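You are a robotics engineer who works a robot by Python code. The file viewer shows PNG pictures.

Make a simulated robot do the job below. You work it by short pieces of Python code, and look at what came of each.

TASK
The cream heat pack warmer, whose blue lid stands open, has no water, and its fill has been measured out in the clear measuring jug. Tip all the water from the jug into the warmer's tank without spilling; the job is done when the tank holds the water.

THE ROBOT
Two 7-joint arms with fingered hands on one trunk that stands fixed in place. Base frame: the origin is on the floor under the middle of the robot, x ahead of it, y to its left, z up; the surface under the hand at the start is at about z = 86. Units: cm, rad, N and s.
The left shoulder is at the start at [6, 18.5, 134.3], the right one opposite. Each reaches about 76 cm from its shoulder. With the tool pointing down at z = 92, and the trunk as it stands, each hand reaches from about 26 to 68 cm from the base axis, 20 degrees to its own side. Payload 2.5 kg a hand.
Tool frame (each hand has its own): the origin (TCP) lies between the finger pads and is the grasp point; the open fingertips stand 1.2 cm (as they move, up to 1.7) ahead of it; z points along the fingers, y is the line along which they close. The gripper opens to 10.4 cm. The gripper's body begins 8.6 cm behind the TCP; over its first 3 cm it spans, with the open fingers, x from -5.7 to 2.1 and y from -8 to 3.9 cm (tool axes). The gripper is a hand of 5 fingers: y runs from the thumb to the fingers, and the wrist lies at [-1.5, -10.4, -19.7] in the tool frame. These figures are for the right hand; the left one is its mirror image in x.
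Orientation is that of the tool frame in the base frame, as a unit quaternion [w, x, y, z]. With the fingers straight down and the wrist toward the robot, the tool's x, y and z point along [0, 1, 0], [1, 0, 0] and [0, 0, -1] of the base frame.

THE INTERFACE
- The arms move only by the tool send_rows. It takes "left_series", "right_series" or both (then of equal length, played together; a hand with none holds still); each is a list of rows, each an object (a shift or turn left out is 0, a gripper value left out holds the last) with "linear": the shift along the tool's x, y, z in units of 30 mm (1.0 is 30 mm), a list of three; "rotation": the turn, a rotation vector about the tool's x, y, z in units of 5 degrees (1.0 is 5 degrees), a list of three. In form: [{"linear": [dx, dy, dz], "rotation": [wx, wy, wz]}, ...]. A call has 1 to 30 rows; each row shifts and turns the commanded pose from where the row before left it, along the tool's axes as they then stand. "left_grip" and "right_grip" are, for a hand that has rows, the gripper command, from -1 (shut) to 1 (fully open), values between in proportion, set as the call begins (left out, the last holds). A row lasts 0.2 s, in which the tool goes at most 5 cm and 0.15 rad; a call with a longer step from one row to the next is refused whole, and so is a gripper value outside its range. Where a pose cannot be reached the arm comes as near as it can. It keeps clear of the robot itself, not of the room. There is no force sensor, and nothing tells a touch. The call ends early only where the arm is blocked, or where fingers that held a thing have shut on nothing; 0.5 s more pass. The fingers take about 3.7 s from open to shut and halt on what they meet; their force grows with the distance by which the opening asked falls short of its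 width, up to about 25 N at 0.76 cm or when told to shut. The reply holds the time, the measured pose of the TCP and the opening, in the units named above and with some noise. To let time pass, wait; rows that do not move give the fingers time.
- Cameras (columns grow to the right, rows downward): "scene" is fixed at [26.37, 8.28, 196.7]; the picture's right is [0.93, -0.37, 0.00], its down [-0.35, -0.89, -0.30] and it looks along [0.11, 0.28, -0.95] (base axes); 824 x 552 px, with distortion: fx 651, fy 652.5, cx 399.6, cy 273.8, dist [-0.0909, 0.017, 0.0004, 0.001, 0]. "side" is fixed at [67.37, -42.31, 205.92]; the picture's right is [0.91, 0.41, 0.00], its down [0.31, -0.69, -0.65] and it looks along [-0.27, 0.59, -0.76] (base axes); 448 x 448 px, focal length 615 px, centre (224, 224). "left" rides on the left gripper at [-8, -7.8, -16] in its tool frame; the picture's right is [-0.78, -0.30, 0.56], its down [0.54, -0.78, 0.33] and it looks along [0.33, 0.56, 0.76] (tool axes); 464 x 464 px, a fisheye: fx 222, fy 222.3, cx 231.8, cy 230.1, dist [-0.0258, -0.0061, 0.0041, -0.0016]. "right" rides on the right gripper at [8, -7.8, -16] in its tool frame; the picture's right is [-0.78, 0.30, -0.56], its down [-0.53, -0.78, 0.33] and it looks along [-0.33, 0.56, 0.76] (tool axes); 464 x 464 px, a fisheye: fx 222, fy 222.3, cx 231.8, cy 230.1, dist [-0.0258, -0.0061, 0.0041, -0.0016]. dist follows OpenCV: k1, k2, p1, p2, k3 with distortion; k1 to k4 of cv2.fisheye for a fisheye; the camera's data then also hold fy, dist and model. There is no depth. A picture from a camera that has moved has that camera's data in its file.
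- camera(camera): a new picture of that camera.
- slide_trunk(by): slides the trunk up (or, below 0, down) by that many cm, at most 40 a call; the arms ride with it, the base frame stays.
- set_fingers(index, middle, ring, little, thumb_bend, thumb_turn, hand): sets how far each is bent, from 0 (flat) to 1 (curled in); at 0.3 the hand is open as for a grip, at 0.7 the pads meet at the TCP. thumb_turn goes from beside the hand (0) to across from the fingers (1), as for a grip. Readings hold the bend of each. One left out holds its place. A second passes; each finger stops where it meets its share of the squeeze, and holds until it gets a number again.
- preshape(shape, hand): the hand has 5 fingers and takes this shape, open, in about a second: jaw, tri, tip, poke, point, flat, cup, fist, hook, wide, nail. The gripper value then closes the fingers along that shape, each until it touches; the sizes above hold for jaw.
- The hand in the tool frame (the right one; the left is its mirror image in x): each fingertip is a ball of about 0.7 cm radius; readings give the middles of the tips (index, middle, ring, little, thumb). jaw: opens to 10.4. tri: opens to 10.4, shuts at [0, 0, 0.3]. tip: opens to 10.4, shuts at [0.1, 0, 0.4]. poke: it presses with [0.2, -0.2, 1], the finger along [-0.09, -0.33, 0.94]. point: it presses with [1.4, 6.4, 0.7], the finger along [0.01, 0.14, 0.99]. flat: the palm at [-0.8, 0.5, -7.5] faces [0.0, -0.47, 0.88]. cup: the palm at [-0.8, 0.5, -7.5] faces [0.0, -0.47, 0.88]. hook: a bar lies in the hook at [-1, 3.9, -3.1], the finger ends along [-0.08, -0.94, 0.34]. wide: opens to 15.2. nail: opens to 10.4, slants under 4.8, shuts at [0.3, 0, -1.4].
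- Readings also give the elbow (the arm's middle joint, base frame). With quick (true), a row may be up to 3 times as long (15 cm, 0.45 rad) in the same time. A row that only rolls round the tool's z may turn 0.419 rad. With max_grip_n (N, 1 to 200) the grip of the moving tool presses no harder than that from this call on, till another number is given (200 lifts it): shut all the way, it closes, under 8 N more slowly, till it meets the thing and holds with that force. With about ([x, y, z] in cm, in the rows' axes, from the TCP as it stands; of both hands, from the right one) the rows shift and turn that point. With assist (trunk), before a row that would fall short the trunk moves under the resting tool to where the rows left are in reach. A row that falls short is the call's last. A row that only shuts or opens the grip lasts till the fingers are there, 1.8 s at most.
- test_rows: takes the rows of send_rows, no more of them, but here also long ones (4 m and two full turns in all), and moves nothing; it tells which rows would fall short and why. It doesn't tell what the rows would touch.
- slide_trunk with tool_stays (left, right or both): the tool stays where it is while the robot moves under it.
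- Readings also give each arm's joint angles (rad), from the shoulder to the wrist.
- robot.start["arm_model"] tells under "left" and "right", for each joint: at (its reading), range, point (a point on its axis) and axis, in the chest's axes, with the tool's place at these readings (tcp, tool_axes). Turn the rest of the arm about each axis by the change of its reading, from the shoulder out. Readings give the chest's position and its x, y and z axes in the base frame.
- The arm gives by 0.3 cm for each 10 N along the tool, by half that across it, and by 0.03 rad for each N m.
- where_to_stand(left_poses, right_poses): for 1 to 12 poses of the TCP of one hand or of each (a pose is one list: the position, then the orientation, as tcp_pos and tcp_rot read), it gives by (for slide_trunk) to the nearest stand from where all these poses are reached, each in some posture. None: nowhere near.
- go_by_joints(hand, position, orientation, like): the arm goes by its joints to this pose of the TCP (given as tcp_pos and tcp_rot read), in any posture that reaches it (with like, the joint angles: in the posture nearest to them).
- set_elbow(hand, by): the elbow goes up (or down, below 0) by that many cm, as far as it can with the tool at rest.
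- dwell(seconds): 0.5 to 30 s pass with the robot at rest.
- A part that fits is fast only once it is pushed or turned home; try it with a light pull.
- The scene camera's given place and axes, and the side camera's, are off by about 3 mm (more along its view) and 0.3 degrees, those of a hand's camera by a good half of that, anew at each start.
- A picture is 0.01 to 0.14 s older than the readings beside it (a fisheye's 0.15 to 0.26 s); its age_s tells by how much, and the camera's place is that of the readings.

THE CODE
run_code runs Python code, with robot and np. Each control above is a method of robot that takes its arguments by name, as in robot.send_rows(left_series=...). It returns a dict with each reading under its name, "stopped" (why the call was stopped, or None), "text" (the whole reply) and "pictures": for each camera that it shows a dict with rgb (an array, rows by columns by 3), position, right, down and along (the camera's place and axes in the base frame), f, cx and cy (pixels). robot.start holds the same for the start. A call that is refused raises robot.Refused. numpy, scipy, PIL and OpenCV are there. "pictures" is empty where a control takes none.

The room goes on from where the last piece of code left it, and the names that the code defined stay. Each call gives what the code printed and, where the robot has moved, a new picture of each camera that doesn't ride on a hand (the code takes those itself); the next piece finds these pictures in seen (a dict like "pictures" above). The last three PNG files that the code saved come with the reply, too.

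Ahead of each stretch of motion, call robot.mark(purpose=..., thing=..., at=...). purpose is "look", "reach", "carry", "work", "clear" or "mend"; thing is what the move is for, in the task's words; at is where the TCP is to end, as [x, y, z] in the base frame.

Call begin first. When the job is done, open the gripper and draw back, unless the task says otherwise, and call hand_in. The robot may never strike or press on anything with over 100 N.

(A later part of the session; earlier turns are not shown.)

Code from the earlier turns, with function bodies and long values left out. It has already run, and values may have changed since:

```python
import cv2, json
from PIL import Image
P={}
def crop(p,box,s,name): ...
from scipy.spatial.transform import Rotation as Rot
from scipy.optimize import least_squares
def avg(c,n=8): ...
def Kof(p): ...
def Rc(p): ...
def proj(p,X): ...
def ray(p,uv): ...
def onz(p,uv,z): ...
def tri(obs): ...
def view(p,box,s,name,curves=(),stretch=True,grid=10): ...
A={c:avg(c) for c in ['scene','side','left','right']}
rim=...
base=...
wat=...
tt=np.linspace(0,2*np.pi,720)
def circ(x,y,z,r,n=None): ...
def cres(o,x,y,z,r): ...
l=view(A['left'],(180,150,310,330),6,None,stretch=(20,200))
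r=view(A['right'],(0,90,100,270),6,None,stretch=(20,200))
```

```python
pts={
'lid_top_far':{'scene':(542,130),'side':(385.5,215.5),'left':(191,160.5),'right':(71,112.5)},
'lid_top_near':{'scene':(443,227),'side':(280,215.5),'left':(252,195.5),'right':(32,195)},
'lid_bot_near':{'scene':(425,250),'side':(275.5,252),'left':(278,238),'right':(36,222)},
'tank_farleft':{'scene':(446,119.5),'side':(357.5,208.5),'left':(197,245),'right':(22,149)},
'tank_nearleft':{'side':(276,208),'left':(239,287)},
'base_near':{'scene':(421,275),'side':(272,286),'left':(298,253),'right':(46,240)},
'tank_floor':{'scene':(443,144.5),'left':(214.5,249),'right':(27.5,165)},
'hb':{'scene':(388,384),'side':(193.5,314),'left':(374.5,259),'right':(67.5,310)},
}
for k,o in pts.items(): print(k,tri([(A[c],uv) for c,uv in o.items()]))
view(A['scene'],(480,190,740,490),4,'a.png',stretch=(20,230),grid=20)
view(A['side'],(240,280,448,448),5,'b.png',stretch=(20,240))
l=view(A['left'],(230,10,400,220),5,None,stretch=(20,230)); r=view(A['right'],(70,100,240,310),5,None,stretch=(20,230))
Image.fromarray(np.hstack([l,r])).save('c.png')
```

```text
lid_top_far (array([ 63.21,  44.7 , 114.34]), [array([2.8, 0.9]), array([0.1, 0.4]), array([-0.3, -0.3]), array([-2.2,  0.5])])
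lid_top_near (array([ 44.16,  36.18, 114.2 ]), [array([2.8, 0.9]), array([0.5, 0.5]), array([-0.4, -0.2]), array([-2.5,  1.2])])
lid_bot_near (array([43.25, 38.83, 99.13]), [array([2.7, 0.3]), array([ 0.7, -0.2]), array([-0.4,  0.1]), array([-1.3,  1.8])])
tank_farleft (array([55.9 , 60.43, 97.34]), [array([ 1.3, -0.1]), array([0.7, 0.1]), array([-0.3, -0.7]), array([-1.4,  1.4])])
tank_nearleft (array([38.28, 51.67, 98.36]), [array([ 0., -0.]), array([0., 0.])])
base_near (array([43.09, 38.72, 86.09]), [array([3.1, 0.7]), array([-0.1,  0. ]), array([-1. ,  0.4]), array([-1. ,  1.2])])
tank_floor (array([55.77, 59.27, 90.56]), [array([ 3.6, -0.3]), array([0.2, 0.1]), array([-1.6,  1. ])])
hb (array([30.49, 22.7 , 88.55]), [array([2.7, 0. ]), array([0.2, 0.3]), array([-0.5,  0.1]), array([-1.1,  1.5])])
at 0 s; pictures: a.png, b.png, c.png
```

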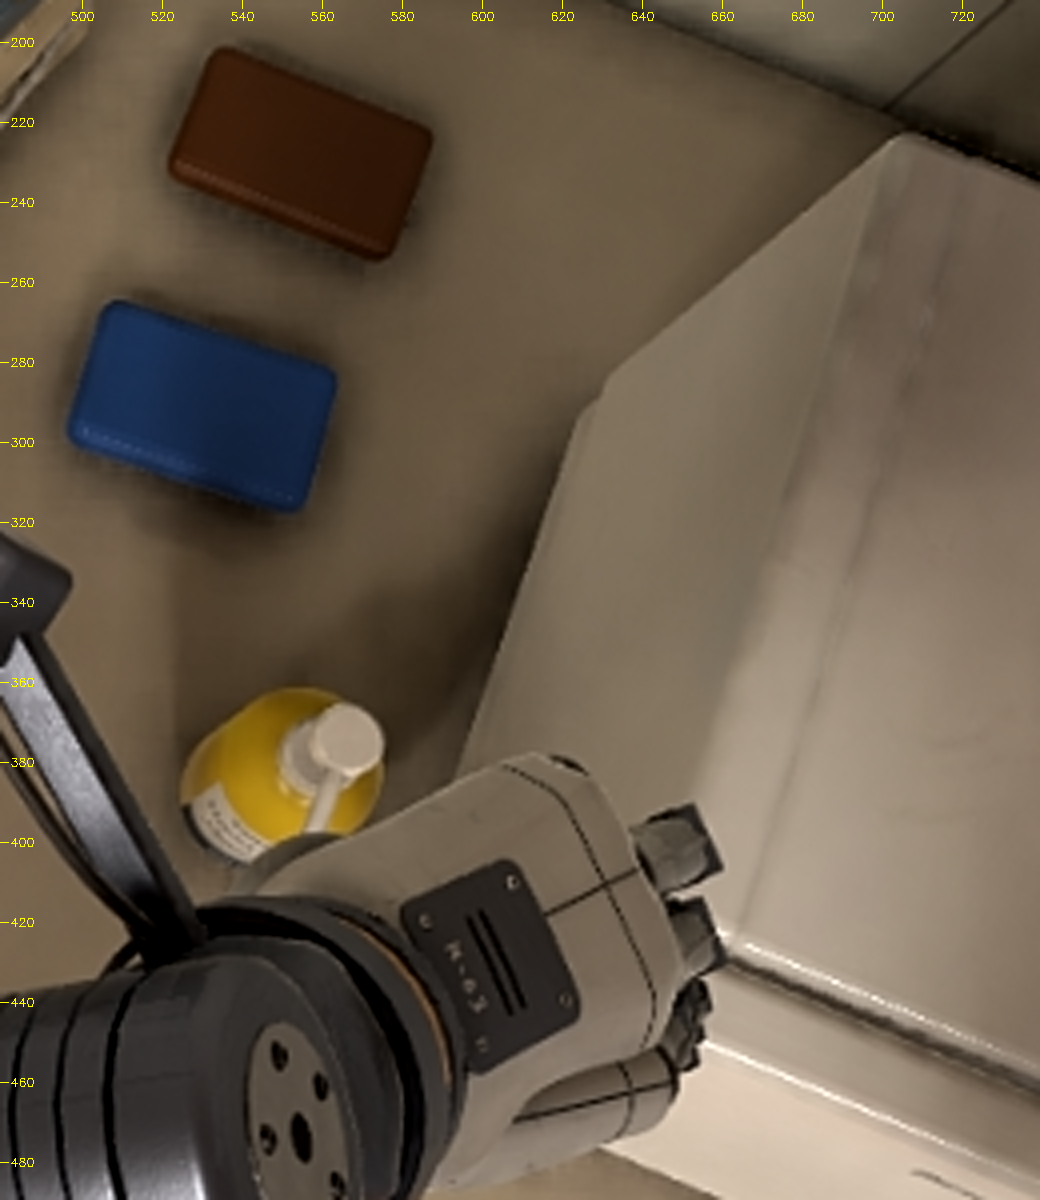

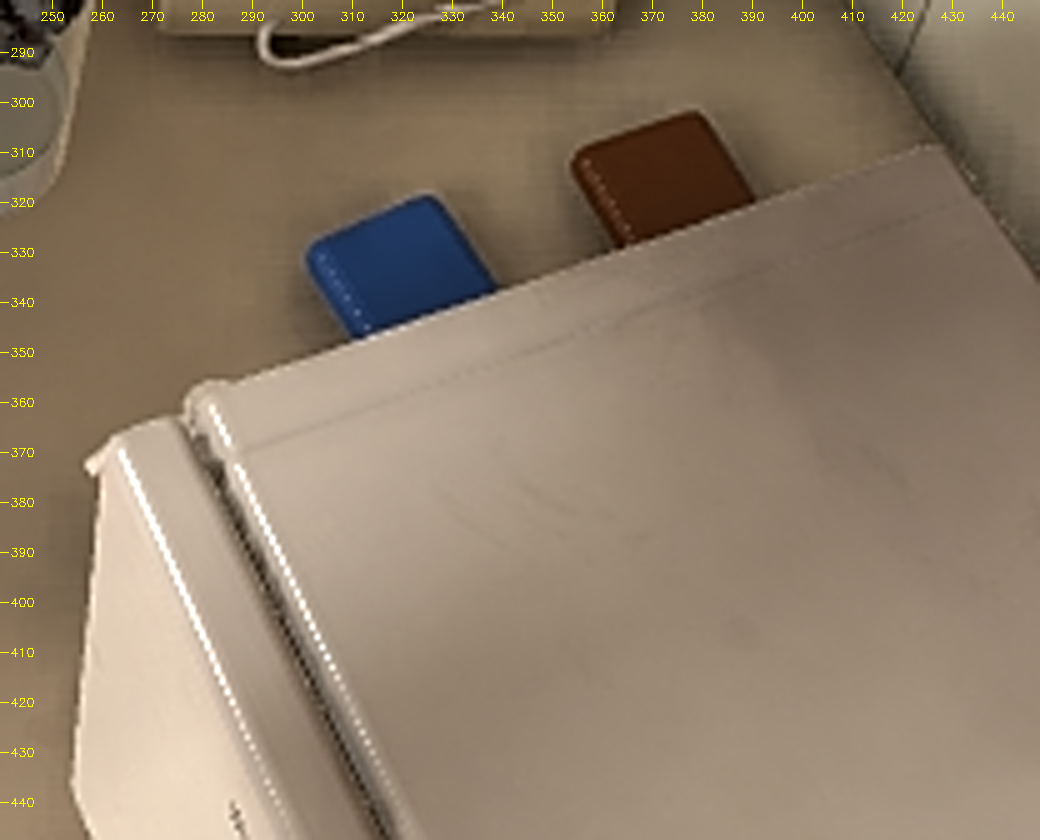

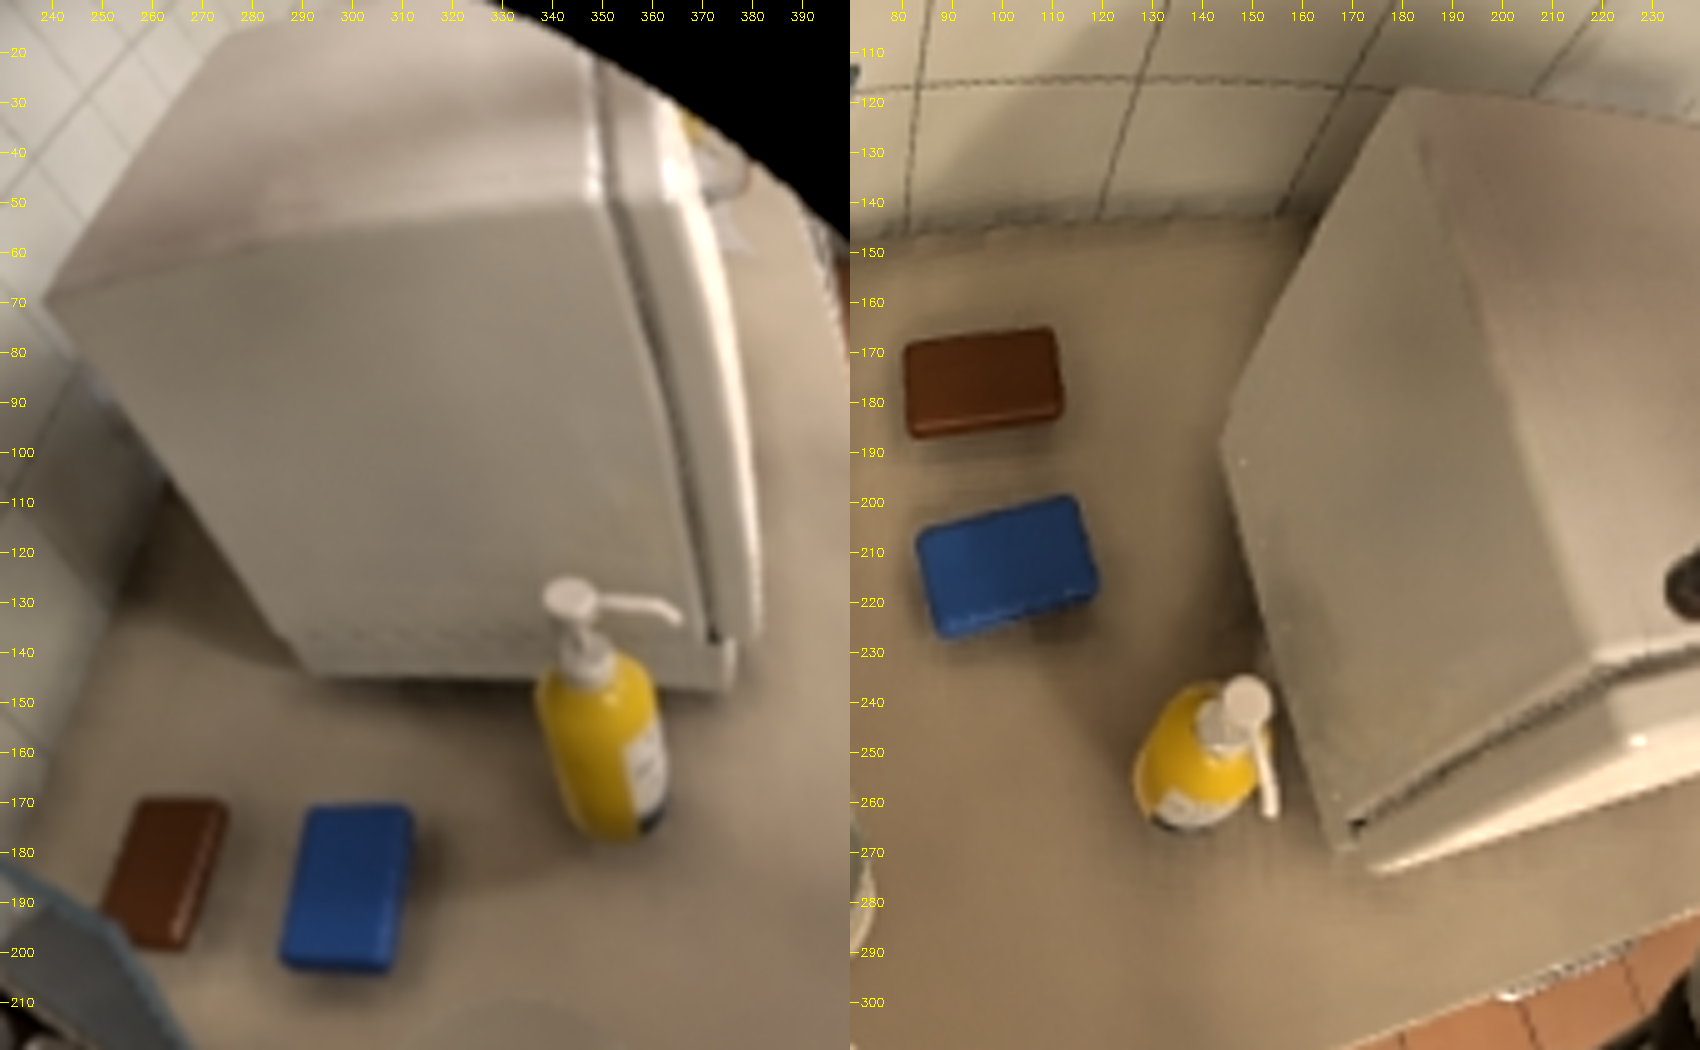

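```python
pts2={k:pts[k] for k in ['lid_top_far','lid_top_near','lid_bot_near','base_near','tank_floor','hb']}
pts2.update({'soap':{'scene':(566,374),'left':(343,128.5),'right':(149,239.5)},
'blue':{'scene':(530.5,290),'left':(298.5,186.5),'right':(101,212.5)},
'brown':{'scene':(555,227),'left':(262,184),'right':(96,175.5)},
'boxcorner':{'scene':(704,223),'side':(426,308),'left':(239,68),'right':(181,117)},
})
A0={c:dict(A[c]) for c in A}
cams=list(A); keys=list(pts2)
X0=np.array([tri([(A[c],uv) for c,uv in pts2[k].items()])[0] for k in keys])
def adj(p,v):
    q=dict(p); Rm=Rot.from_rotvec(v[3:]).as_matrix()
    q['position']=p['position']+v[:3]
    for k in ['right','down','along']: q[k]=Rm@p[k]
    return q
def res(v):
    out=[]
    C={c:adj(A0[c],v[6*i:6*i+6]) for i,c in enumerate(cams)}
    X=v[24:].reshape(-1,3)
    for i,c in enumerate(cams):
        s=1 if i<2 else .6
        out+=list(v[6*i:6*i+3]/(.3*s))+list(v[6*i+3:6*i+6]/(np.radians(.3)*s))
    for k,x in zip(keys,X):
        for c,uv in pts2[k].items(): out+=list((proj(C[c],x)[0]-uv)/(.5 if k!='boxcorner' else 1.5))
    return out
s=least_squares(res,np.r_[np.zeros(24),X0.ravel()])
CV={c:s.x[6*i:6*i+6] for i,c in enumerate(cams)}
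for c in cams: print(c,CV[c][:3].round(2),np.degrees(CV[c][3:]).round(2)); A[c]=adj(A0[c],CV[c])
for k,o in {**pts,**pts2}.items(): print(k,tri([(A[c],uv) for c,uv in o.items()]))
for nm,o in [('rim',rim),('base',base),('wat',wat)]:
    s=least_squares(lambda v:cres(o,*v),[36,30,92,5]); print(nm,s.x.round(2),np.round(s.fun,2))
print('handle top corner',tri([(A['scene'],(386,377)),(A['side'],(190,288)),(A['left'],(377,246)),(A['right'],(61.5,311))]))
print('spout',tri([(A['scene'],(422,274.3)),(A['left'],(295.5,232.5)),(A['right'],(43,238.3))]))
print('edge',[onz(A['scene'],uv,86).round(1) for uv in [(0,240),(200,352),(430,459)]])
print('wall',[onz(A['scene'],uv,86).round(1) for uv in [(200,22),(340,77),(600,177),(700,217)]])
print('tank rim',[onz(A['scene'],uv,98.3).round(1) for uv in [(381,177),(437,125),(455,123),(499,164),(385,212),(419,244)]])
print('cab handles', tri([(A['scene'],(438,66)),(A['side'],(293,68))]), tri([(A['scene'],(352,37)),(A['side'],(273,41))]))
def top(p,z,name,x0=-10,x1=100,y0=-10,y1=100,s=9):
    xs=np.arange(x1,x0,-1/s); ys=np.arange(y1,y0,-1/s)
    YY,XX=np.meshgrid(ys,xs)
    uv=proj(p,np.c_[XX.ravel(),YY.ravel(),np.full(XX.size,z)]).astype(np.float32).reshape(*XX.shape,2)
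    a=cv2.remap(p['rgb'].astype(np.uint8),uv[...,0],uv[...,1],cv2.INTER_LINEAR)
    for x in range(x0,x1,10): cv2.line(a,(0,(x1-x)*s),(2000,(x1-x)*s),(0,120,120),1); cv2.putText(a,f'x{x}',(2,(x1-x)*s-2),0,.45,(255,255,0),1)
    for y in range(y0,y1,10): cv2.line(a,((y1-y)*s,0),((y1-y)*s,2000),(0,120,120),1); cv2.putText(a,f'y{y}',((y1-y)*s+2,12),0,.45,(255,255,0),1)
    Image.fromarray(a).save(name)
top(A['scene'],86,'a.png'); top(A['scene'],98.3,'b.png')
```

```text
scene [ 0.14 -0.08 -0.08] [-0.11 -0.25 -0.08]
side [ 0.14 -0.03  0.03] [-0.07 -0.01 -0.13]
left [ 0.13  0.   -0.04] [ 0.05 -0.06 -0.01]
right [-0.23  0.04  0.06] [-0.    0.1   0.06]
lid_top_far (array([ 63.52,  44.76, 114.12]), [array([-0. ,  0.2]), array([0.1, 0.1]), array([ 0.1, -0.1]), array([-0.2, -0.2])])
lid_top_near (array([ 44.36,  36.18, 114.04]), [array([-0.2,  0.3]), array([0.1, 0.3]), array([ 0.1, -0.1]), array([-0.4, -0.4])])
lid_bot_near (array([43.47, 38.82, 98.94]), [array([-0.2, -0.2]), array([ 0.3, -0.4]), array([0., 0.]), array([0.4, 0.4])])
tank_farleft (array([56.17, 60.48, 97.12]), [array([-1.5, -0.6]), array([ 0.4, -0.2]), array([ 0.2, -0.7]), array([0.2, 0.4])])
tank_nearleft (array([38.58, 51.86, 97.98]), [array([ 0.2, -0.2]), array([0.2, 0. ])])
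base_near (array([43.32, 38.7 , 85.86]), [array([0.2, 0.3]), array([-0.4, -0.1]), array([-0.6,  0.3]), array([ 0.3, -0.1])])
tank_floor (array([55.83, 59.05, 90.79]), [array([ 0.4, -0.5]), array([ 0.5, -0.1]), array([-0.3, -0. ])])
hb (array([30.67, 22.63, 88.46]), [array([-0.2, -0.3]), array([-0.2,  0.1]), array([-0.1, -0.2]), array([0.1, 0. ])])
soap (array([ 54.73,  12.45, 102.99]), [array([ 0.6, -0.6]), array([ 0. , -0.1]), array([-0.2,  0.5])])
blue (array([59.95, 28.76, 87.09]), [array([-0.1,  0.3]), array([0.1, 0.1]), array([-0. , -0.3])])
brown (array([69.29, 37.99, 86.72]), [array([-0.3,  0.2]), array([-0.3,  0. ]), array([0.2, 0.1])])
boxcorner (array([ 75.  ,  22.27, 119.84]), [array([0.7, 0.9]), array([ 0.1, -0.8]), array([-0.3,  0.4]), array([0.3, 0.2])])
rim [ 36.84  29.49 100.28   5.8 ] [-0.1   0.05  0.25 -0.    0.19  0.12  0.16  0.11 -0.12 -0.07  0.04  0.09
  0.1   0.07  0.07 -0.05  0.02  0.16 -0.04  0.   -0.15 -0.17 -0.17 -0.28
 -0.17  0.02 -0.07 -0.16  0.15  0.06 -0.11]
base [36.86 29.65 86.38  5.15] [ 0.01  0.03  0.04 -0.    0.02 -0.05  0.    0.1  -0.11  0.01  0.1  -0.16]
wat [36.94 29.55 89.61  5.  ] [ 0.09  0.06 -0.04  0.06 -0.02  0.03 -0.14 -0.12 -0.13  0.13 -0.01  0.04
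  0.06 -0.1   0.22 -0.13]
handle top corner (array([30.51, 22.39, 98.92]), [array([ 0.5, -1. ]), array([ 0.2, -0.2]), array([0.5, 0.5]), array([0.4, 0.3])])
spout (array([ 41.43,  34.65, 100.37]), [array([1.2, 0.6]), array([1. , 0.4]), array([-0.9, -0.9])])
edge [array([-27.4,  74. ,  86. ]), array([ 2.5, 39.9, 86. ]), array([32.7,  8.9, 86. ])]
wall [array([ 21.4, 106.5,  86. ]), array([43.9, 82.7, 86. ]), array([82.1, 44.2, 86. ]), array([96.2, 30. , 86. ])]
tank rim [array([41.7, 53.6, 98.3]), array([54.2, 59.2, 98.3]), array([57.2, 58.5, 98.3]), array([61. , 48.6, 98.3]), array([40. , 47.5, 98.3]), array([43.1, 40.3, 98.3])]
cab handles (array([ 43.  ,  39.79, 146.32]), [array([-0.5,  1.5]), array([ 0.7, -0.6])]) (array([ 36.98,  46.01, 146.01]), [array([-0. ,  0.1]), array([ 0.1, -0.1])])
at 0 s; pictures: a.png, b.png
```

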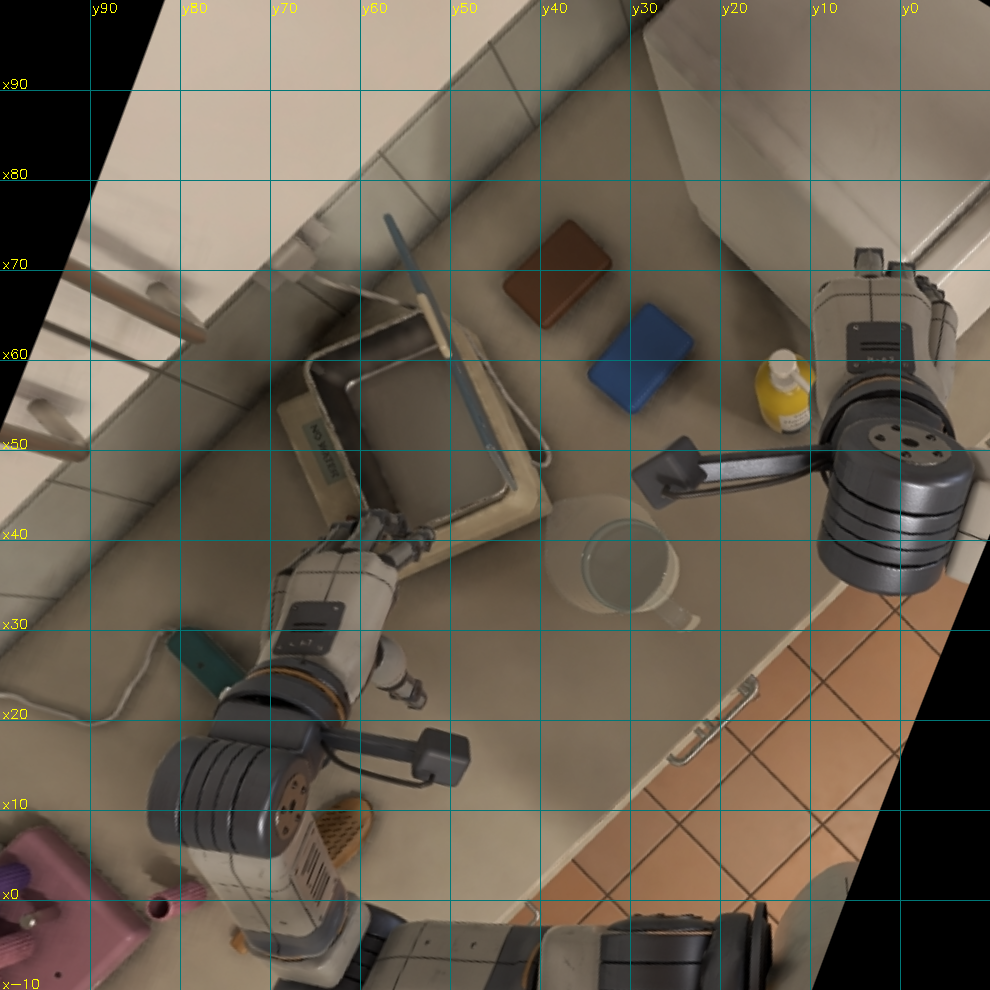

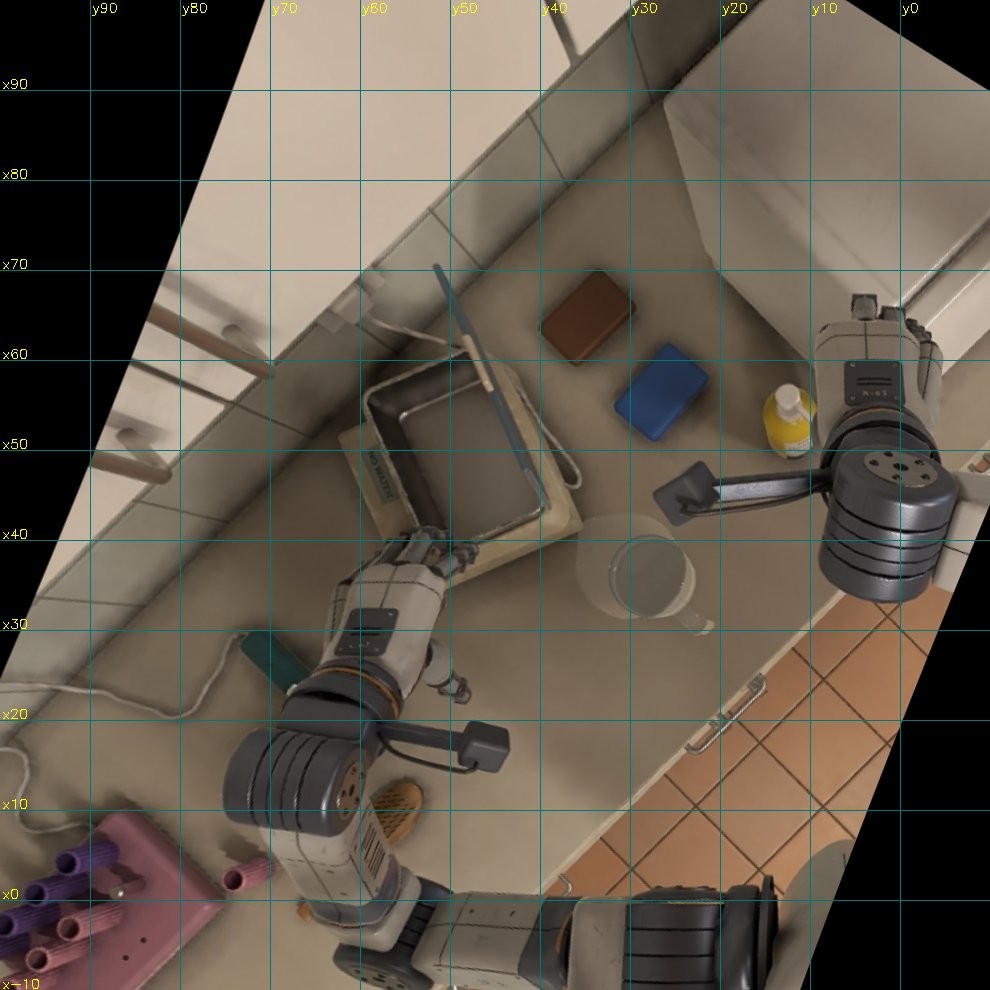

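```python
AM=robot.start['arm_model']['left']
rng=np.array(AM['range']); q0=np.array(AM['at'])
def fk(q,cz=134.28,full=False):
    R=np.eye(3);t=np.zeros(3);ps=[]
    for i in range(7):
        p=np.array(AM['point'][i]);a=np.array(AM['axis'][i]);a=a/np.linalg.norm(a)
        ps.append(R@p+t+[0,0,cz])
        Ri=Rot.from_rotvec(a*(q[i]-q0[i])).as_matrix()
        t=R@(p-Ri@p)+t;R=R@Ri
    pos=R@np.array(AM['tcp'])+t+[0,0,cz]; Rt=R@np.array(AM['tool_axes']).T
    return (pos,Rt,ps) if full else (pos,Rt)
def ik(p,R,qs,cz=134.28):
    mid=rng.mean(1);hw=(rng[:,1]-rng[:,0])/2
    def f(q):
        a,b=fk(q,cz); return np.r_[a-p,30*Rot.from_matrix(b@R.T).as_rotvec(),.05*((q-mid)/hw)**3,.02*(q-qs)]
    s=least_squares(f,np.clip(qs,rng[:,0]+.031,rng[:,1]-.031),bounds=(rng[:,0]+.03,rng[:,1]-.03))
    return s.x,np.linalg.norm(s.fun[:6])
def q2R(q): return Rot.from_quat([q[1],q[2],q[3],q[0]]).as_matrix()
def R2q(R): x=Rot.from_matrix(R).as_quat(); return [float(x[3]),float(x[0]),float(x[1]),float(x[2])]
def Rz(d): return Rot.from_euler('z',d,degrees=True).as_matrix()
def Ry(d): return Rot.from_euler('y',d,degrees=True).as_matrix()
def az(d): return np.array([np.cos(np.radians(d)),np.sin(np.radians(d)),0])
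JC=np.array([36.87,29.55,86.]); JA=48.2; LIP=np.array([6.9,0,14.3])
def grasp(phi,h=9.,deep=.7):
    y=az(-phi);z=az(-phi-90);x=np.cross(y,z)
    return np.array([0,0,h])+deep*z,np.c_[x,y,z]   # in jug frame
def jugpose(L,a,t):
    R=Rz(a)@Ry(t); return np.array(L)-R@LIP,R
def tool(J,G): return J[0]+J[1]@G[0],J[1]@G[1]
def rows_of(poses,start):
    p,R=start;out=[]
    for p2,R2 in poses:
        out.append({'linear':[float(v) for v in R.T@(p2-p)/3],'rotation':[float(v) for v in np.degrees(Rot.from_matrix(R.T@R2).as_rotvec())/5]})
        p,R=p2,R2
    return out
cur=(np.array(robot.start['left_tcp_pos']),q2R(robot.start['left_tcp_rot']))
J0=(JC,Rz(JA))
print('box door corner',tri([(A['side'],(263,367)),(A['left'],(365,50)),(A['right'],(223,238))]))
for phi,a in [(12,48),(12,40),(5,45)]:
    G=grasp(phi); g=tool(J0,G)
    seq=[(g[0]-9*g[1][:,2]+[0,0,2],g[1]),g,(g[0]+[0,0,8],g[1])]+[tool(jugpose([44.3,49.3,z],a,t),G) for t,z in [(45,108),(65,105),(85,103),(100,102),(110,101.5)]]
    print('phi,a',phi,a)
    for cz in [134.28,126]:
        q=q0.copy()
        for p,R in seq:
            q,e=ik(p,R,q,cz); ps=fk(q,cz,True)[2]
            print(cz,p.round(1),q.round(2),round(e,2),'elb',ps[3].round(0),'wr',ps[5].round(0))
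    print(robot.test_rows(left_series=rows_of(seq,cur))['text'])
```

```text
box door corner (array([ 54.67,   1.71, 119.25]), [array([ 2.4, -0.9]), array([-4.4, -0.8]), array([1.3, 7.2])])
phi,a 12 48
134.28 [32.  36.2 97. ] [-0.15  0.18  1.06  1.05  1.86 -1.46 -0.43] 0.0 elb [  3.  25. 108.] wr [12. 46. 95.]
134.28 [37.3 29.  95. ] [-0.13  0.05  0.84  1.13  1.9  -1.24 -0.52] 0.0 elb [  4.  21. 107.] wr [17. 39. 93.]
134.28 [ 37.3  29.  103. ] [-0.32  0.05  0.73  1.58  1.93 -1.05 -0.22] 0.0 elb [ -1.  21. 108.] wr [ 17.  39. 101.]
134.28 [ 39.   42.4 109.2] [-0.27  0.55  0.82  1.43  1.79 -1.22  0.92] 0.0 elb [  1.  34. 112.] wr [ 19.  53. 112.]
134.28 [ 39.6  43.1 109.1] [-0.25  0.66  0.76  1.35  1.79 -1.32  1.27] 0.0 elb [  2.  36. 114.] wr [ 21.  54. 114.]
134.28 [ 40.9  44.5 109.6] [-0.16  0.83  0.62  1.16  1.89 -1.42  1.55] 0.0 elb [  5.  39. 117.] wr [ 24.  57. 116.]
134.28 [ 42.1  45.9 109.9] [ 0.03  0.96  0.42  0.9   1.97 -1.54  1.69] 0.0 elb [  8.  41. 119.] wr [ 26.  60. 116.]
134.28 [ 43.1  46.9 109.9] [ 0.3   1.01  0.19  0.62  1.98 -1.67  1.74] 0.0 elb [ 12.  42. 121.] wr [ 28.  62. 116.]
126 [32.  36.2 97. ] [-0.27  0.11  1.05  1.5   1.88 -1.36 -0.1 ] 0.0 elb [ -0.  23. 100.] wr [12. 46. 95.]
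126 [37.3 29.  95. ] [-0.3   0.04  0.76  1.59  1.9  -1.07 -0.2 ] 0.0 elb [ -1.  21. 100.] wr [17. 39. 93.]
126 [ 37.3  29.  103. ] [-0.41  0.1   0.74  1.92  1.84 -0.94  0.12] 0.0 elb [ -3.  23. 101.] wr [ 17.  39. 101.]
126 [ 39.   42.4 109.2] [-0.32  0.64  0.92  1.64  1.79 -1.24  1.2 ] 0.0 elb [  1.  36. 106.] wr [ 19.  53. 112.]
126 [ 39.6  43.1 109.1] [-0.31  0.76  0.87  1.54  1.82 -1.35  1.52] 0.0 elb [  2.  38. 108.] wr [ 21.  54. 114.]
126 [ 40.9  44.5 109.6] [-0.25  0.93  0.75  1.35  1.95 -1.44  1.78] 0.0 elb [  4.  41. 111.] wr [ 24.  57. 116.]
126 [ 42.1  45.9 109.9] [-0.11  1.08  0.55  1.12  2.07 -1.54  1.92] 0.0 elb [  6.  43. 114.] wr [ 26.  60. 116.]
126 [ 43.1  46.9 109.9] [ 0.12  1.15  0.31  0.91  2.13 -1.63  1.99] 0.0 elb [  9.  43. 116.] wr [ 28.  62. 116.]
every row is in reach
left fingertips at the last pose, as now bent (base frame): [[43.3, 44.9, 104.5], [42.3, 43.6, 105.0], [40.9, 42.7, 105.4], [38.5, 42.9, 105.8], [43.6, 49.1, 115.4]]
phi,a 12 40
134.28 [32.  36.2 97. ] [-0.15  0.18  1.06  1.05  1.86 -1.46 -0.43] 0.0 elb [  3.  25. 108.] wr [12. 46. 95.]
134.28 [37.3 29.  95. ] [-0.13  0.05  0.84  1.13  1.9  -1.24 -0.52] 0.0 elb [  4.  21. 107.] wr [17. 39. 93.]
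134.28 [ 37.3  29.  103. ] [-0.32  0.05  0.73  1.58  1.93 -1.05 -0.22] 0.0 elb [ -1.  21. 108.] wr [ 17.  39. 101.]
134.28 [ 38.1  43.2 109.2] [-0.22  0.68  0.76  1.22  1.91 -1.36  0.79] 0.0 elb [  3.  37. 114.] wr [ 20.  56. 112.]
134.28 [ 38.8  43.8 109.1] [-0.19  0.8   0.66  1.13  1.92 -1.44  1.11] 0.0 elb [  4.  39. 116.] wr [ 22.  58. 114.]
134.28 [ 40.2  45.  109.6] [-0.02  0.96  0.44  0.91  1.98 -1.56  1.37] 0.0 elb [  8.  41. 119.] wr [ 25.  60. 116.]
134.28 [ 41.7  46.2 109.9] [ 0.37  1.03  0.11  0.54  1.96 -1.74  1.48] 0.0 elb [ 13.  42. 122.] wr [ 28.  62. 116.]
134.28 [ 42.8  47.1 109.9] [ 0.78  1.02 -0.3   0.15  1.98 -1.85  1.47] 0.95 elb [ 18.  41. 125.] wr [ 29.  63. 117.]
126 [32.  36.2 97. ] [-0.27  0.11  1.05  1.5   1.88 -1.36 -0.1 ] 0.0 elb [ -0.  23. 100.] wr [12. 46. 95.]
126 [37.3 29.  95. ] [-0.3   0.04  0.76  1.59  1.9  -1.07 -0.2 ] 0.0 elb [ -1.  21. 100.] wr [17. 39. 93.]
126 [ 37.3  29.  103. ] [-0.41  0.1   0.74  1.92  1.84 -0.94  0.12] 0.0 elb [ -3.  23. 101.] wr [ 17.  39. 101.]
126 [ 38.1  43.2 109.2] [-0.3   0.76  0.88  1.44  1.93 -1.37  1.05] 0.0 elb [  2.  38. 108.] wr [ 20.  56. 112.]
126 [ 38.8  43.8 109.1] [-0.28  0.88  0.8   1.34  1.96 -1.46  1.36] 0.0 elb [  3.  40. 110.] wr [ 22.  58. 114.]
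126 [ 40.2  45.  109.6] [-0.16  1.06  0.6   1.13  2.07 -1.56  1.61] 0.0 elb [  6.  43. 114.] wr [ 25.  60. 116.]
126 [ 41.7  46.2 109.9] [ 0.16  1.17  0.25  0.86  2.14 -1.7   1.74] 0.0 elb [ 10.  44. 116.] wr [ 28.  62. 116.]
126 [ 42.8  47.1 109.9] [ 0.62  1.16 -0.12  0.54  2.08 -1.86  1.79] 0.0 elb [ 14.  43. 118.] wr [ 29.  64. 116.]
left hand would fall short: row 8 (row 8: the arm is stretched; short by 0.7 cm and 0.087 rad; the last pose is in reach with the trunk moved by -5.0 cm; with assist the robot looks for a place from which the rows are in reach)
left fingertips at the last pose, as now bent (base frame): [[42.7, 45.1, 104.5], [41.5, 44.0, 105.0], [40.0, 43.2, 105.4], [37.7, 43.7, 105.8], [43.6, 49.2, 115.4]]
phi,a 5 45
134.28 [31.2 35.6 97. ] [-0.2   0.04  1.1   1.2   1.88 -1.37 -0.42] 0.0 elb [  2.  21. 108.] wr [10. 43. 95.]
134.28 [37.3 29.  95. ] [-0.18 -0.03  0.83  1.23  1.95 -1.12 -0.55] 0.0 elb [  2.  19. 107.] wr [16. 36. 93.]
134.28 [ 37.3  29.  103. ] [-0.38 -0.    0.69  1.66  1.98 -0.89 -0.26] 0.0 elb [ -3.  20. 109.] wr [ 16.  36. 101.]
134.28 [ 38.7  42.7 109.2] [-0.33  0.57  0.83  1.52  1.73 -1.17  1.01] 0.0 elb [  0.  34. 113.] wr [ 19.  52. 114.]
134.28 [ 39.3  43.3 109.1] [-0.3   0.71  0.76  1.42  1.73 -1.3   1.35] 0.0 elb [  2.  37. 115.] wr [ 21.  54. 116.]
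134.28 [ 40.6  44.6 109.5] [-0.19  0.92  0.58  1.18  1.86 -1.42  1.59] 0.0 elb [  5.  41. 119.] wr [ 24.  58. 118.]
134.28 [ 42.   46.  109.8] [ 0.09  1.05  0.27  0.87  1.97 -1.57  1.69] 0.0 elb [  9.  42. 122.] wr [ 27.  61. 119.]
134.28 [ 43.   47.  109.9] [ 0.53  1.06 -0.06  0.48  1.92 -1.75  1.68] 0.0 elb [ 14.  42. 124.] wr [ 30.  63. 119.]
126 [31.2 35.6 97. ] [-0.33 -0.01  1.06  1.63  1.89 -1.24 -0.11] 0.0 elb [ -2.  20. 100.] wr [10. 43. 95.]
126 [37.3 29.  95. ] [-0.36 -0.03  0.72  1.68  1.94 -0.92 -0.23] 0.0 elb [ -2.  19. 100.] wr [16. 36. 93.]
126 [ 37.3  29.  103. ] [-0.49  0.06  0.68  2.    1.84 -0.75  0.1 ] 0.0 elb [ -5.  21. 102.] wr [ 16.  36. 101.]
126 [ 38.7  42.7 109.2] [-0.38  0.67  0.94  1.7   1.73 -1.21  1.28] 0.0 elb [ -0.  36. 107.] wr [ 19.  52. 114.]
126 [ 39.3  43.3 109.1] [-0.35  0.82  0.89  1.58  1.77 -1.36  1.58] 0.0 elb [  1.  39. 109.] wr [ 21.  54. 116.]
126 [ 40.6  44.6 109.5] [-0.28  1.03  0.73  1.34  1.93 -1.47  1.8 ] 0.0 elb [  4.  42. 113.] wr [ 24.  58. 118.]
126 [ 42.   46.  109.8] [-0.05  1.2   0.4   1.06  2.09 -1.58  1.89] 0.0 elb [  7.  44. 117.] wr [ 27.  61. 119.]
126 [ 43.   47.  109.9] [ 0.4   1.23 -0.01  0.78  2.11 -1.73  1.94] 0.0 elb [ 11.  44. 118.] wr [ 30.  63. 119.]
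every row is in reach
left fingertips at the last pose, as now bent (base frame): [[42.5, 45.4, 104.3], [41.4, 44.2, 104.8], [40.0, 43.3, 105.2], [37.7, 43.7, 105.9], [44.1, 48.6, 115.4]]
at 0 s; pictures: scene, side
```

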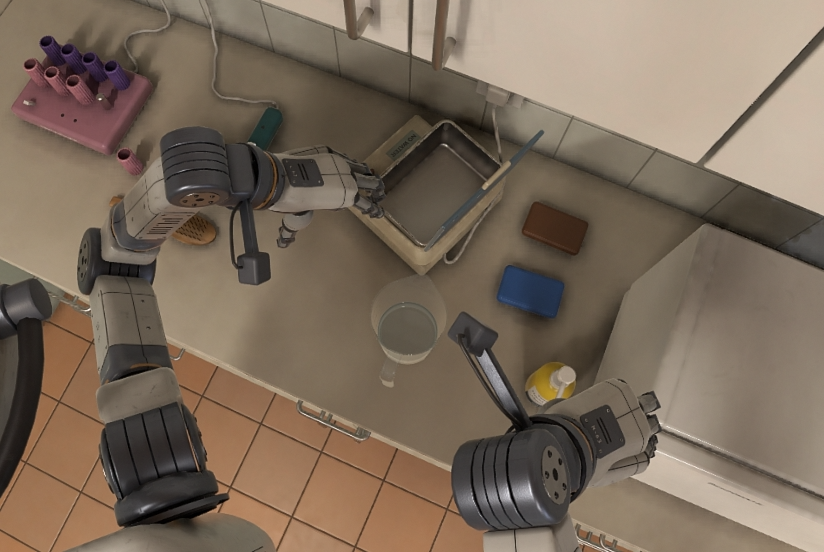

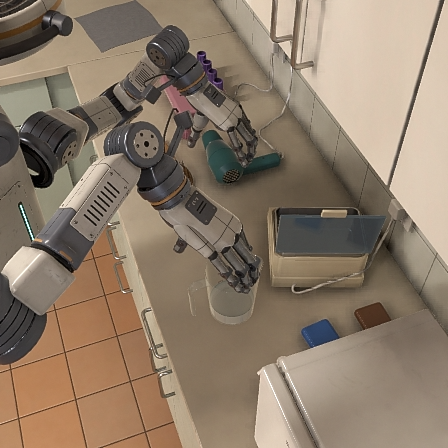

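```python
def ease(n,a=.25):
    t=(np.arange(n)+.5)/n; v=np.minimum(1,np.minimum(t,1-t)/a); s=np.cumsum(v); return s/s[-1]
def lerp(P0,P1,s,sr=None):
    sr=s if sr is None else sr
    rv=Rot.from_matrix(P0[1].T@P1[1]).as_rotvec()
    return P0[0]+(P1[0]-P0[0])*s,P0[1]@Rot.from_rotvec(rv*sr).as_matrix()
def meas(r): return np.array(r['left_tcp_pos']),q2R(r['left_tcp_rot'])
def report(r):
    print('stopped',r['stopped'],'t',r['t'])
    for k in ['left_tcp_pos','left_tcp_rot','left_gripper_width','left_bend','left_fingertips','left_joint angles','left_elbow','chest position']: print(k,r[k])
def go(poses,**kw):
    global cur,last
    r=robot.send_rows(left_series=rows_of(poses,cur),**kw); last=r
    cur=poses[-1]; m=meas(r); report(r)
    print('err',(m[0]-cur[0]).round(2),np.degrees(Rot.from_matrix(m[1]@cur[1].T).as_rotvec()).round(2))
    if r['stopped'] or 'short' in r['text']: print(r['text'])
    return r
G=grasp(12); g=tool(J0,G)
pre=(g[0]+g[1]@[-1.5,-1.8,-9],g[1])
cur=(np.array([29.76,38.1,124.42]),np.array([[0,1,0],[1,0,0],[0,0,-1.]]))
path=[lerp(cur,pre,s**1.3,s) for s in ease(18)]
for p,R in path[8:]: print(p.round(1),[(p+R@v).round(1) for v in ([5,9.4,-4],[-1,9.4,-1],[0,-9,-1])])
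t=robot.test_rows(left_series=rows_of(path,cur))['text']; print(t)
if t.startswith('every row'):
    robot.mark(purpose='reach',thing='clear measuring jug',at=[float(v) for v in g[0]])
    r=robot.preshape(shape='wide',hand='left'); report(r)
    go(path)
    B={c:avg(c) for c in ['scene','side','left','right']}
    for c in ['scene','side','right']: B[c]=adj(B[c],CV[c])
    view(B['scene'],(200,170,480,420),4,'a.png',stretch=(10,200),grid=20)
    view(B['left'],(0,0,464,464),2,'b.png',stretch=False,grid=40)
    view(B['side'],(80,130,320,340),4,'c.png',stretch=False,grid=20)
```

```text
[ 30.1  36.9 113.1] [array([ 37. ,  45.9, 113.6]), array([ 38.7,  39.8, 115.7]), array([ 21.3,  34.8, 112.6])]
[ 30.1  36.7 110.9] [array([ 36.8,  45.9, 110.6]), array([ 38.6,  40.1, 113.5]), array([ 21.4,  34.2, 110.3])]
[ 30.2  36.4 108.6] [array([ 36.5,  45.8, 107.5]), array([ 38.4,  40.5, 111. ]), array([ 21.6,  33.6, 108. ])]
[ 30.3  36.2 106.2] [array([ 36.3,  45.7, 104.3]), array([ 38.2,  40.8, 108.5]), array([ 21.8,  32.9, 105.6])]
[ 30.3  35.9 103.7] [array([ 36.1,  45.4, 101. ]), array([ 38.1,  41.1, 105.7]), array([ 22. ,  32.3, 103.3])]
[ 30.4  35.7 101.2] [array([35.9, 45. , 97.6]), array([ 37.9,  41.3, 102.9]), array([ 22.2,  31.7, 100.8])]
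[30.4 35.5 99.1] [array([35.8, 44.6, 95. ]), array([ 37.7,  41.4, 100.6]), array([22.4, 31.3, 99. ])]
[30.5 35.3 97.7] [array([35.8, 44.2, 93. ]), array([37.6, 41.5, 98.9]), array([22.6, 30.9, 97.6])]
[30.5 35.2 96.8] [array([35.7, 44. , 91.9]), array([37.5, 41.5, 97.8]), array([22.6, 30.7, 96.8])]
[30.5 35.2 96.5] [array([35.7, 44. , 91.5]), array([37.5, 41.5, 97.5]), array([22.7, 30.7, 96.5])]
every row is in reach
left fingertips at the last pose, as now bent (base frame): [[35.4, 38.4, 97.1], [35.5, 38.3, 95.4], [35.4, 38.7, 93.7], [34.0, 40.1, 92.2], [25.9, 31.5, 96.5]]
stopped None t 0.9
left_tcp_pos [29.77, 38.1, 124.39]
left_tcp_rot [0.0, 0.708, 0.707, 0.0]
left_gripper_width 14.95
left_bend [0.15, 0.17, 0.16, 0.05, 0.0, 1.0]
left_fingertips [[-0.64, 8.13, -1.3], [1.09, 8.26, -1.23], [2.75, 7.93, -1.3], [4.49, 7.34, -3.25], [-0.01, -8.31, -1.37]]
left_joint angles [-0.269, 1.084, 1.126, 2.234, 1.429, -1.866, 0.223]
left_elbow [4.02, 43.3, 123.5]
chest position [-0.05, -0.11, 134.28]
stopped None t 4.9
left_tcp_pos [30.55, 35.23, 96.48]
left_tcp_rot [0.63, 0.32, 0.633, -0.318]
left_gripper_width 15.19
left_bend [0.14, 0.16, 0.13, 0.0, 0.0, 1.0]
left_fingertips [[-0.56, 8.18, -1.51], [1.13, 8.31, -1.26], [2.81, 8.39, -1.73], [4.53, 7.69, -3.68], [0.0, -8.41, -1.41]]
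left_joint angles [-0.166, 0.126, 1.105, 1.087, 1.829, -1.492, -0.442]
left_elbow [2.39, 23.34, 107.95]
chest position [-0.08, -0.03, 134.25]
err [ 0.03  0.05 -0.02] [0.25 0.14 0.2 ]
at 5 s; pictures: scene, side, a.png, b.png, c.png
```

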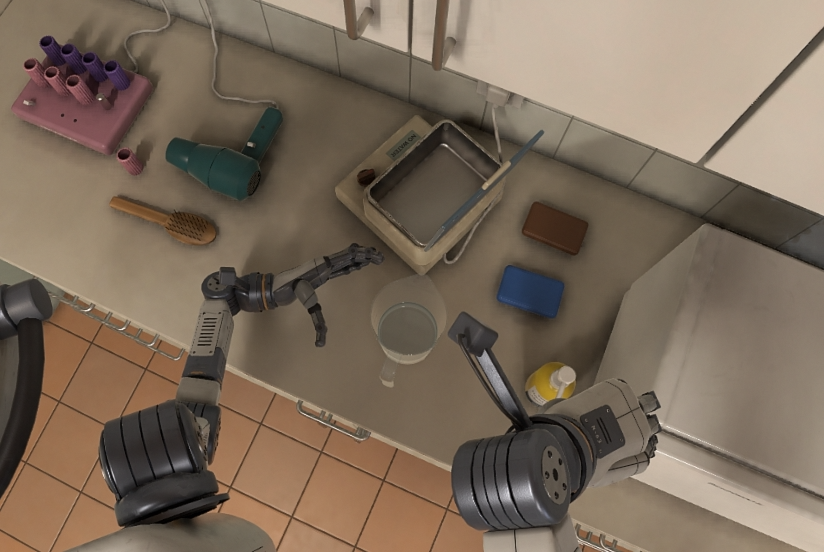

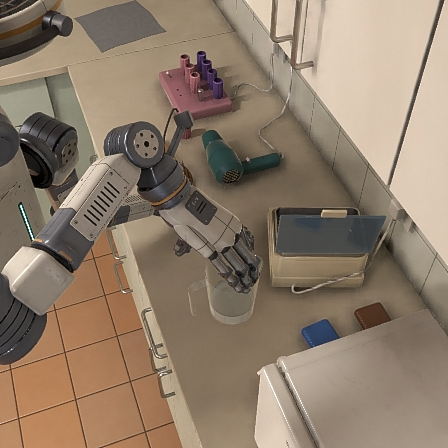

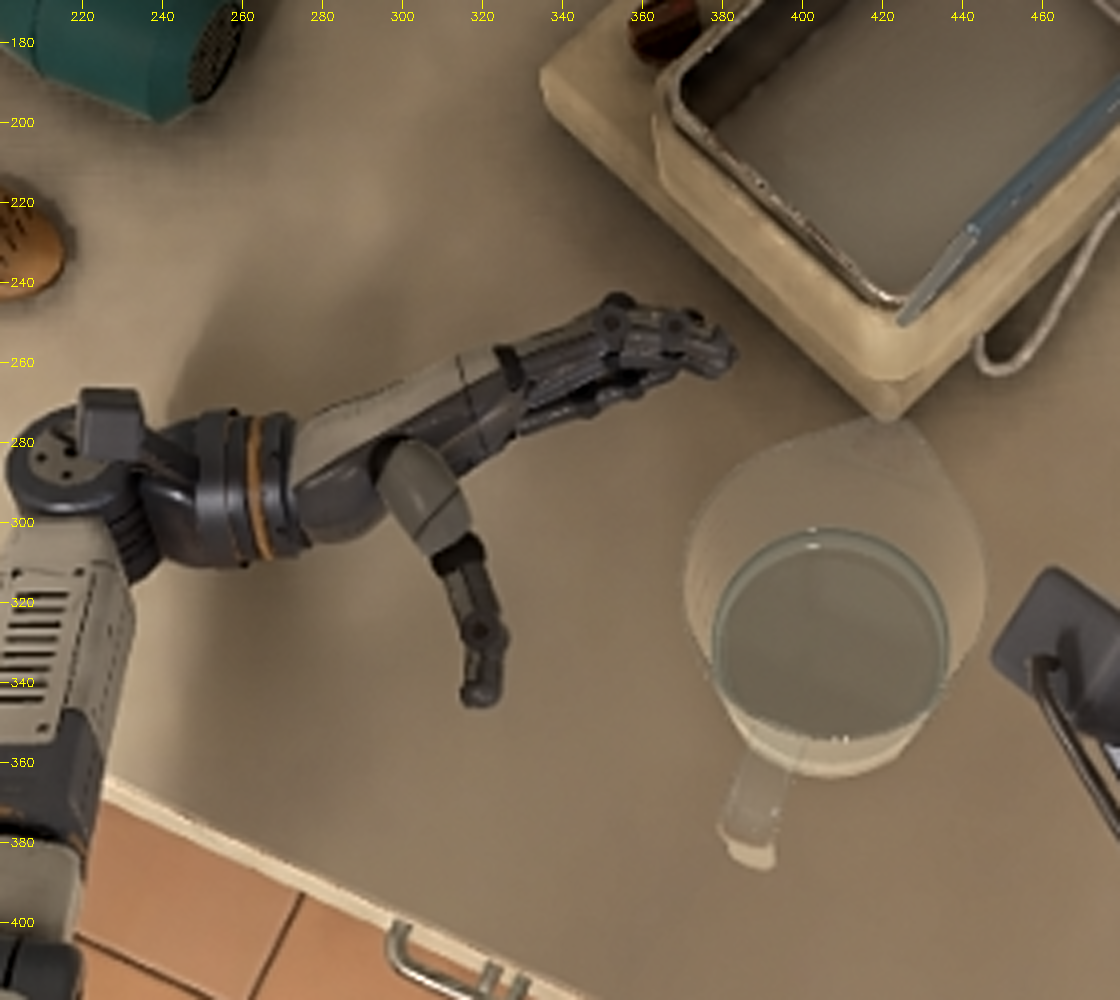

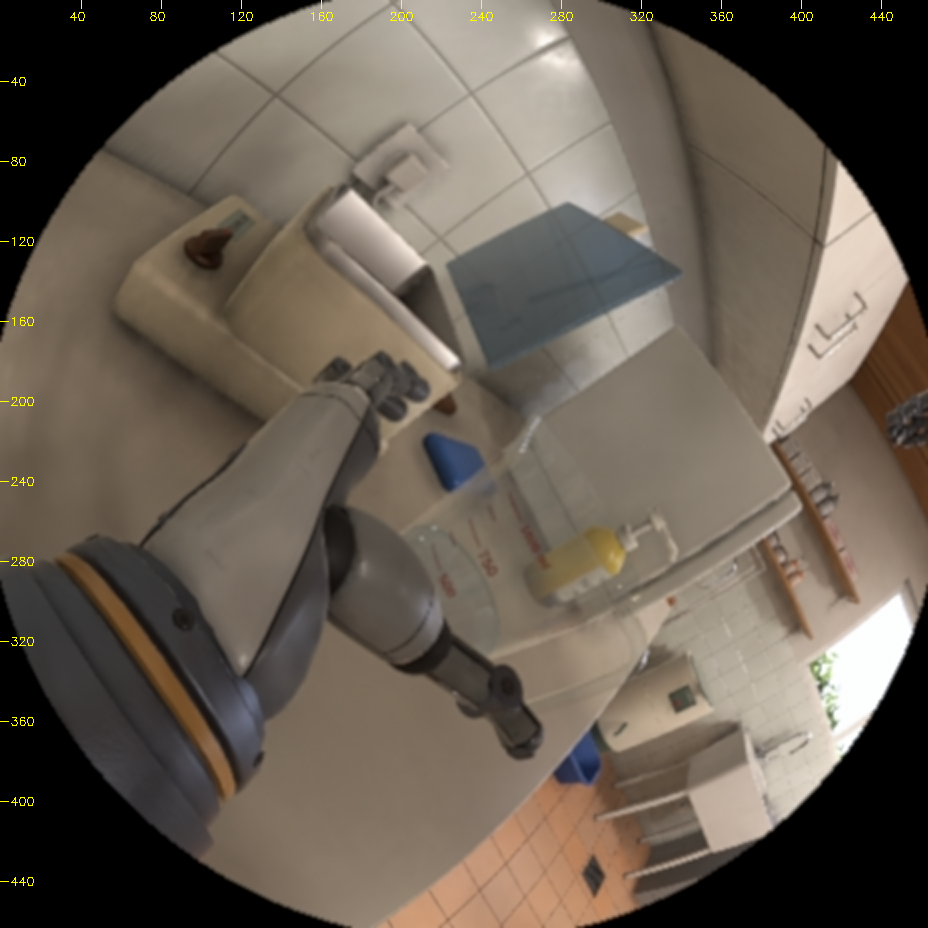

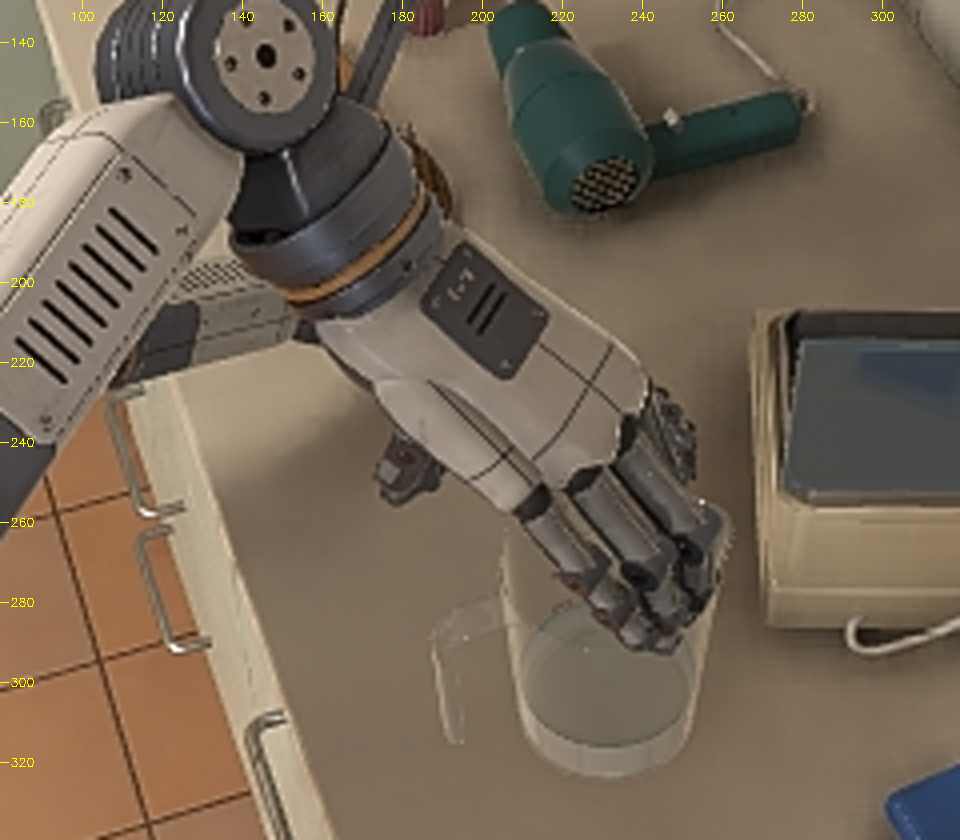

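```python
def jugcurves(J,n=80):
    p,R=J
    C=[circ(0,0,14.3,5.8,n),circ(0,0,0,5.1,n)]
    h=[[r,y,13.] for r in np.linspace(5.7,9.3,10) for y in(-1,1)]+[[9.4,y,z] for z in np.linspace(2.5,13,20) for y in (-1,1)]
    C.append(np.array(h)*[-1,1,1]); C.append(LIP[None])
    return [(c@R.T+p,col) for c,col in zip(C,[(255,0,0),(0,255,0),(0,255,255),(255,255,0)])]
def toolview(p,T,xp,name,s=36,extra=()):
    ys=np.arange(-13,13,1/s); zs=np.arange(8,-16,-1/s)
    YY,ZZ=np.meshgrid(ys,zs)
    X=np.c_[np.full(YY.size,xp),-YY.ravel(),ZZ.ravel()]@T[1].T+T[0]
    uv=proj(p,X).astype(np.float32).reshape(*YY.shape,2)
    a=cv2.remap((p['rgb']*1.5).clip(0,255).astype(np.uint8),uv[...,0],uv[...,1],cv2.INTER_CUBIC)
    f=lambda y,z:(int((13-y)*s),int((8-z)*s))
    for y in range(-12,13,2): cv2.line(a,f(y,8),f(y,-16),(0,120,120),1); cv2.putText(a,f'y{y}',f(y,7.5),0,.45,(255,255,0),1)
    for z in range(-14,8,2): cv2.line(a,f(13,z),f(-13,z),(0,120,120),1); cv2.putText(a,f'z{z}',f(13,z),0,.45,(255,255,0),1)
    for y,z,r,col in extra: cv2.circle(a,f(y,z),int(r*s),col,1)
    Image.fromarray(a).save(name)
T=meas(last)
toolview(B['scene'],T,-.3,'a.png',extra=[(0,-.7,5.5,(255,0,0))]+[(y,z,.7,(0,255,0)) for x,y,z in last['left_fingertips']])
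view(B['left'],(170,170,370,380),5,'b.png',jugcurves(J0),stretch=(40,200),grid=20)
view(B['right'],(0,210,130,370),6,'c.png',jugcurves(J0),stretch=(20,200),grid=20)
```

```text
at 5 s; pictures: a.png, b.png, c.png
```

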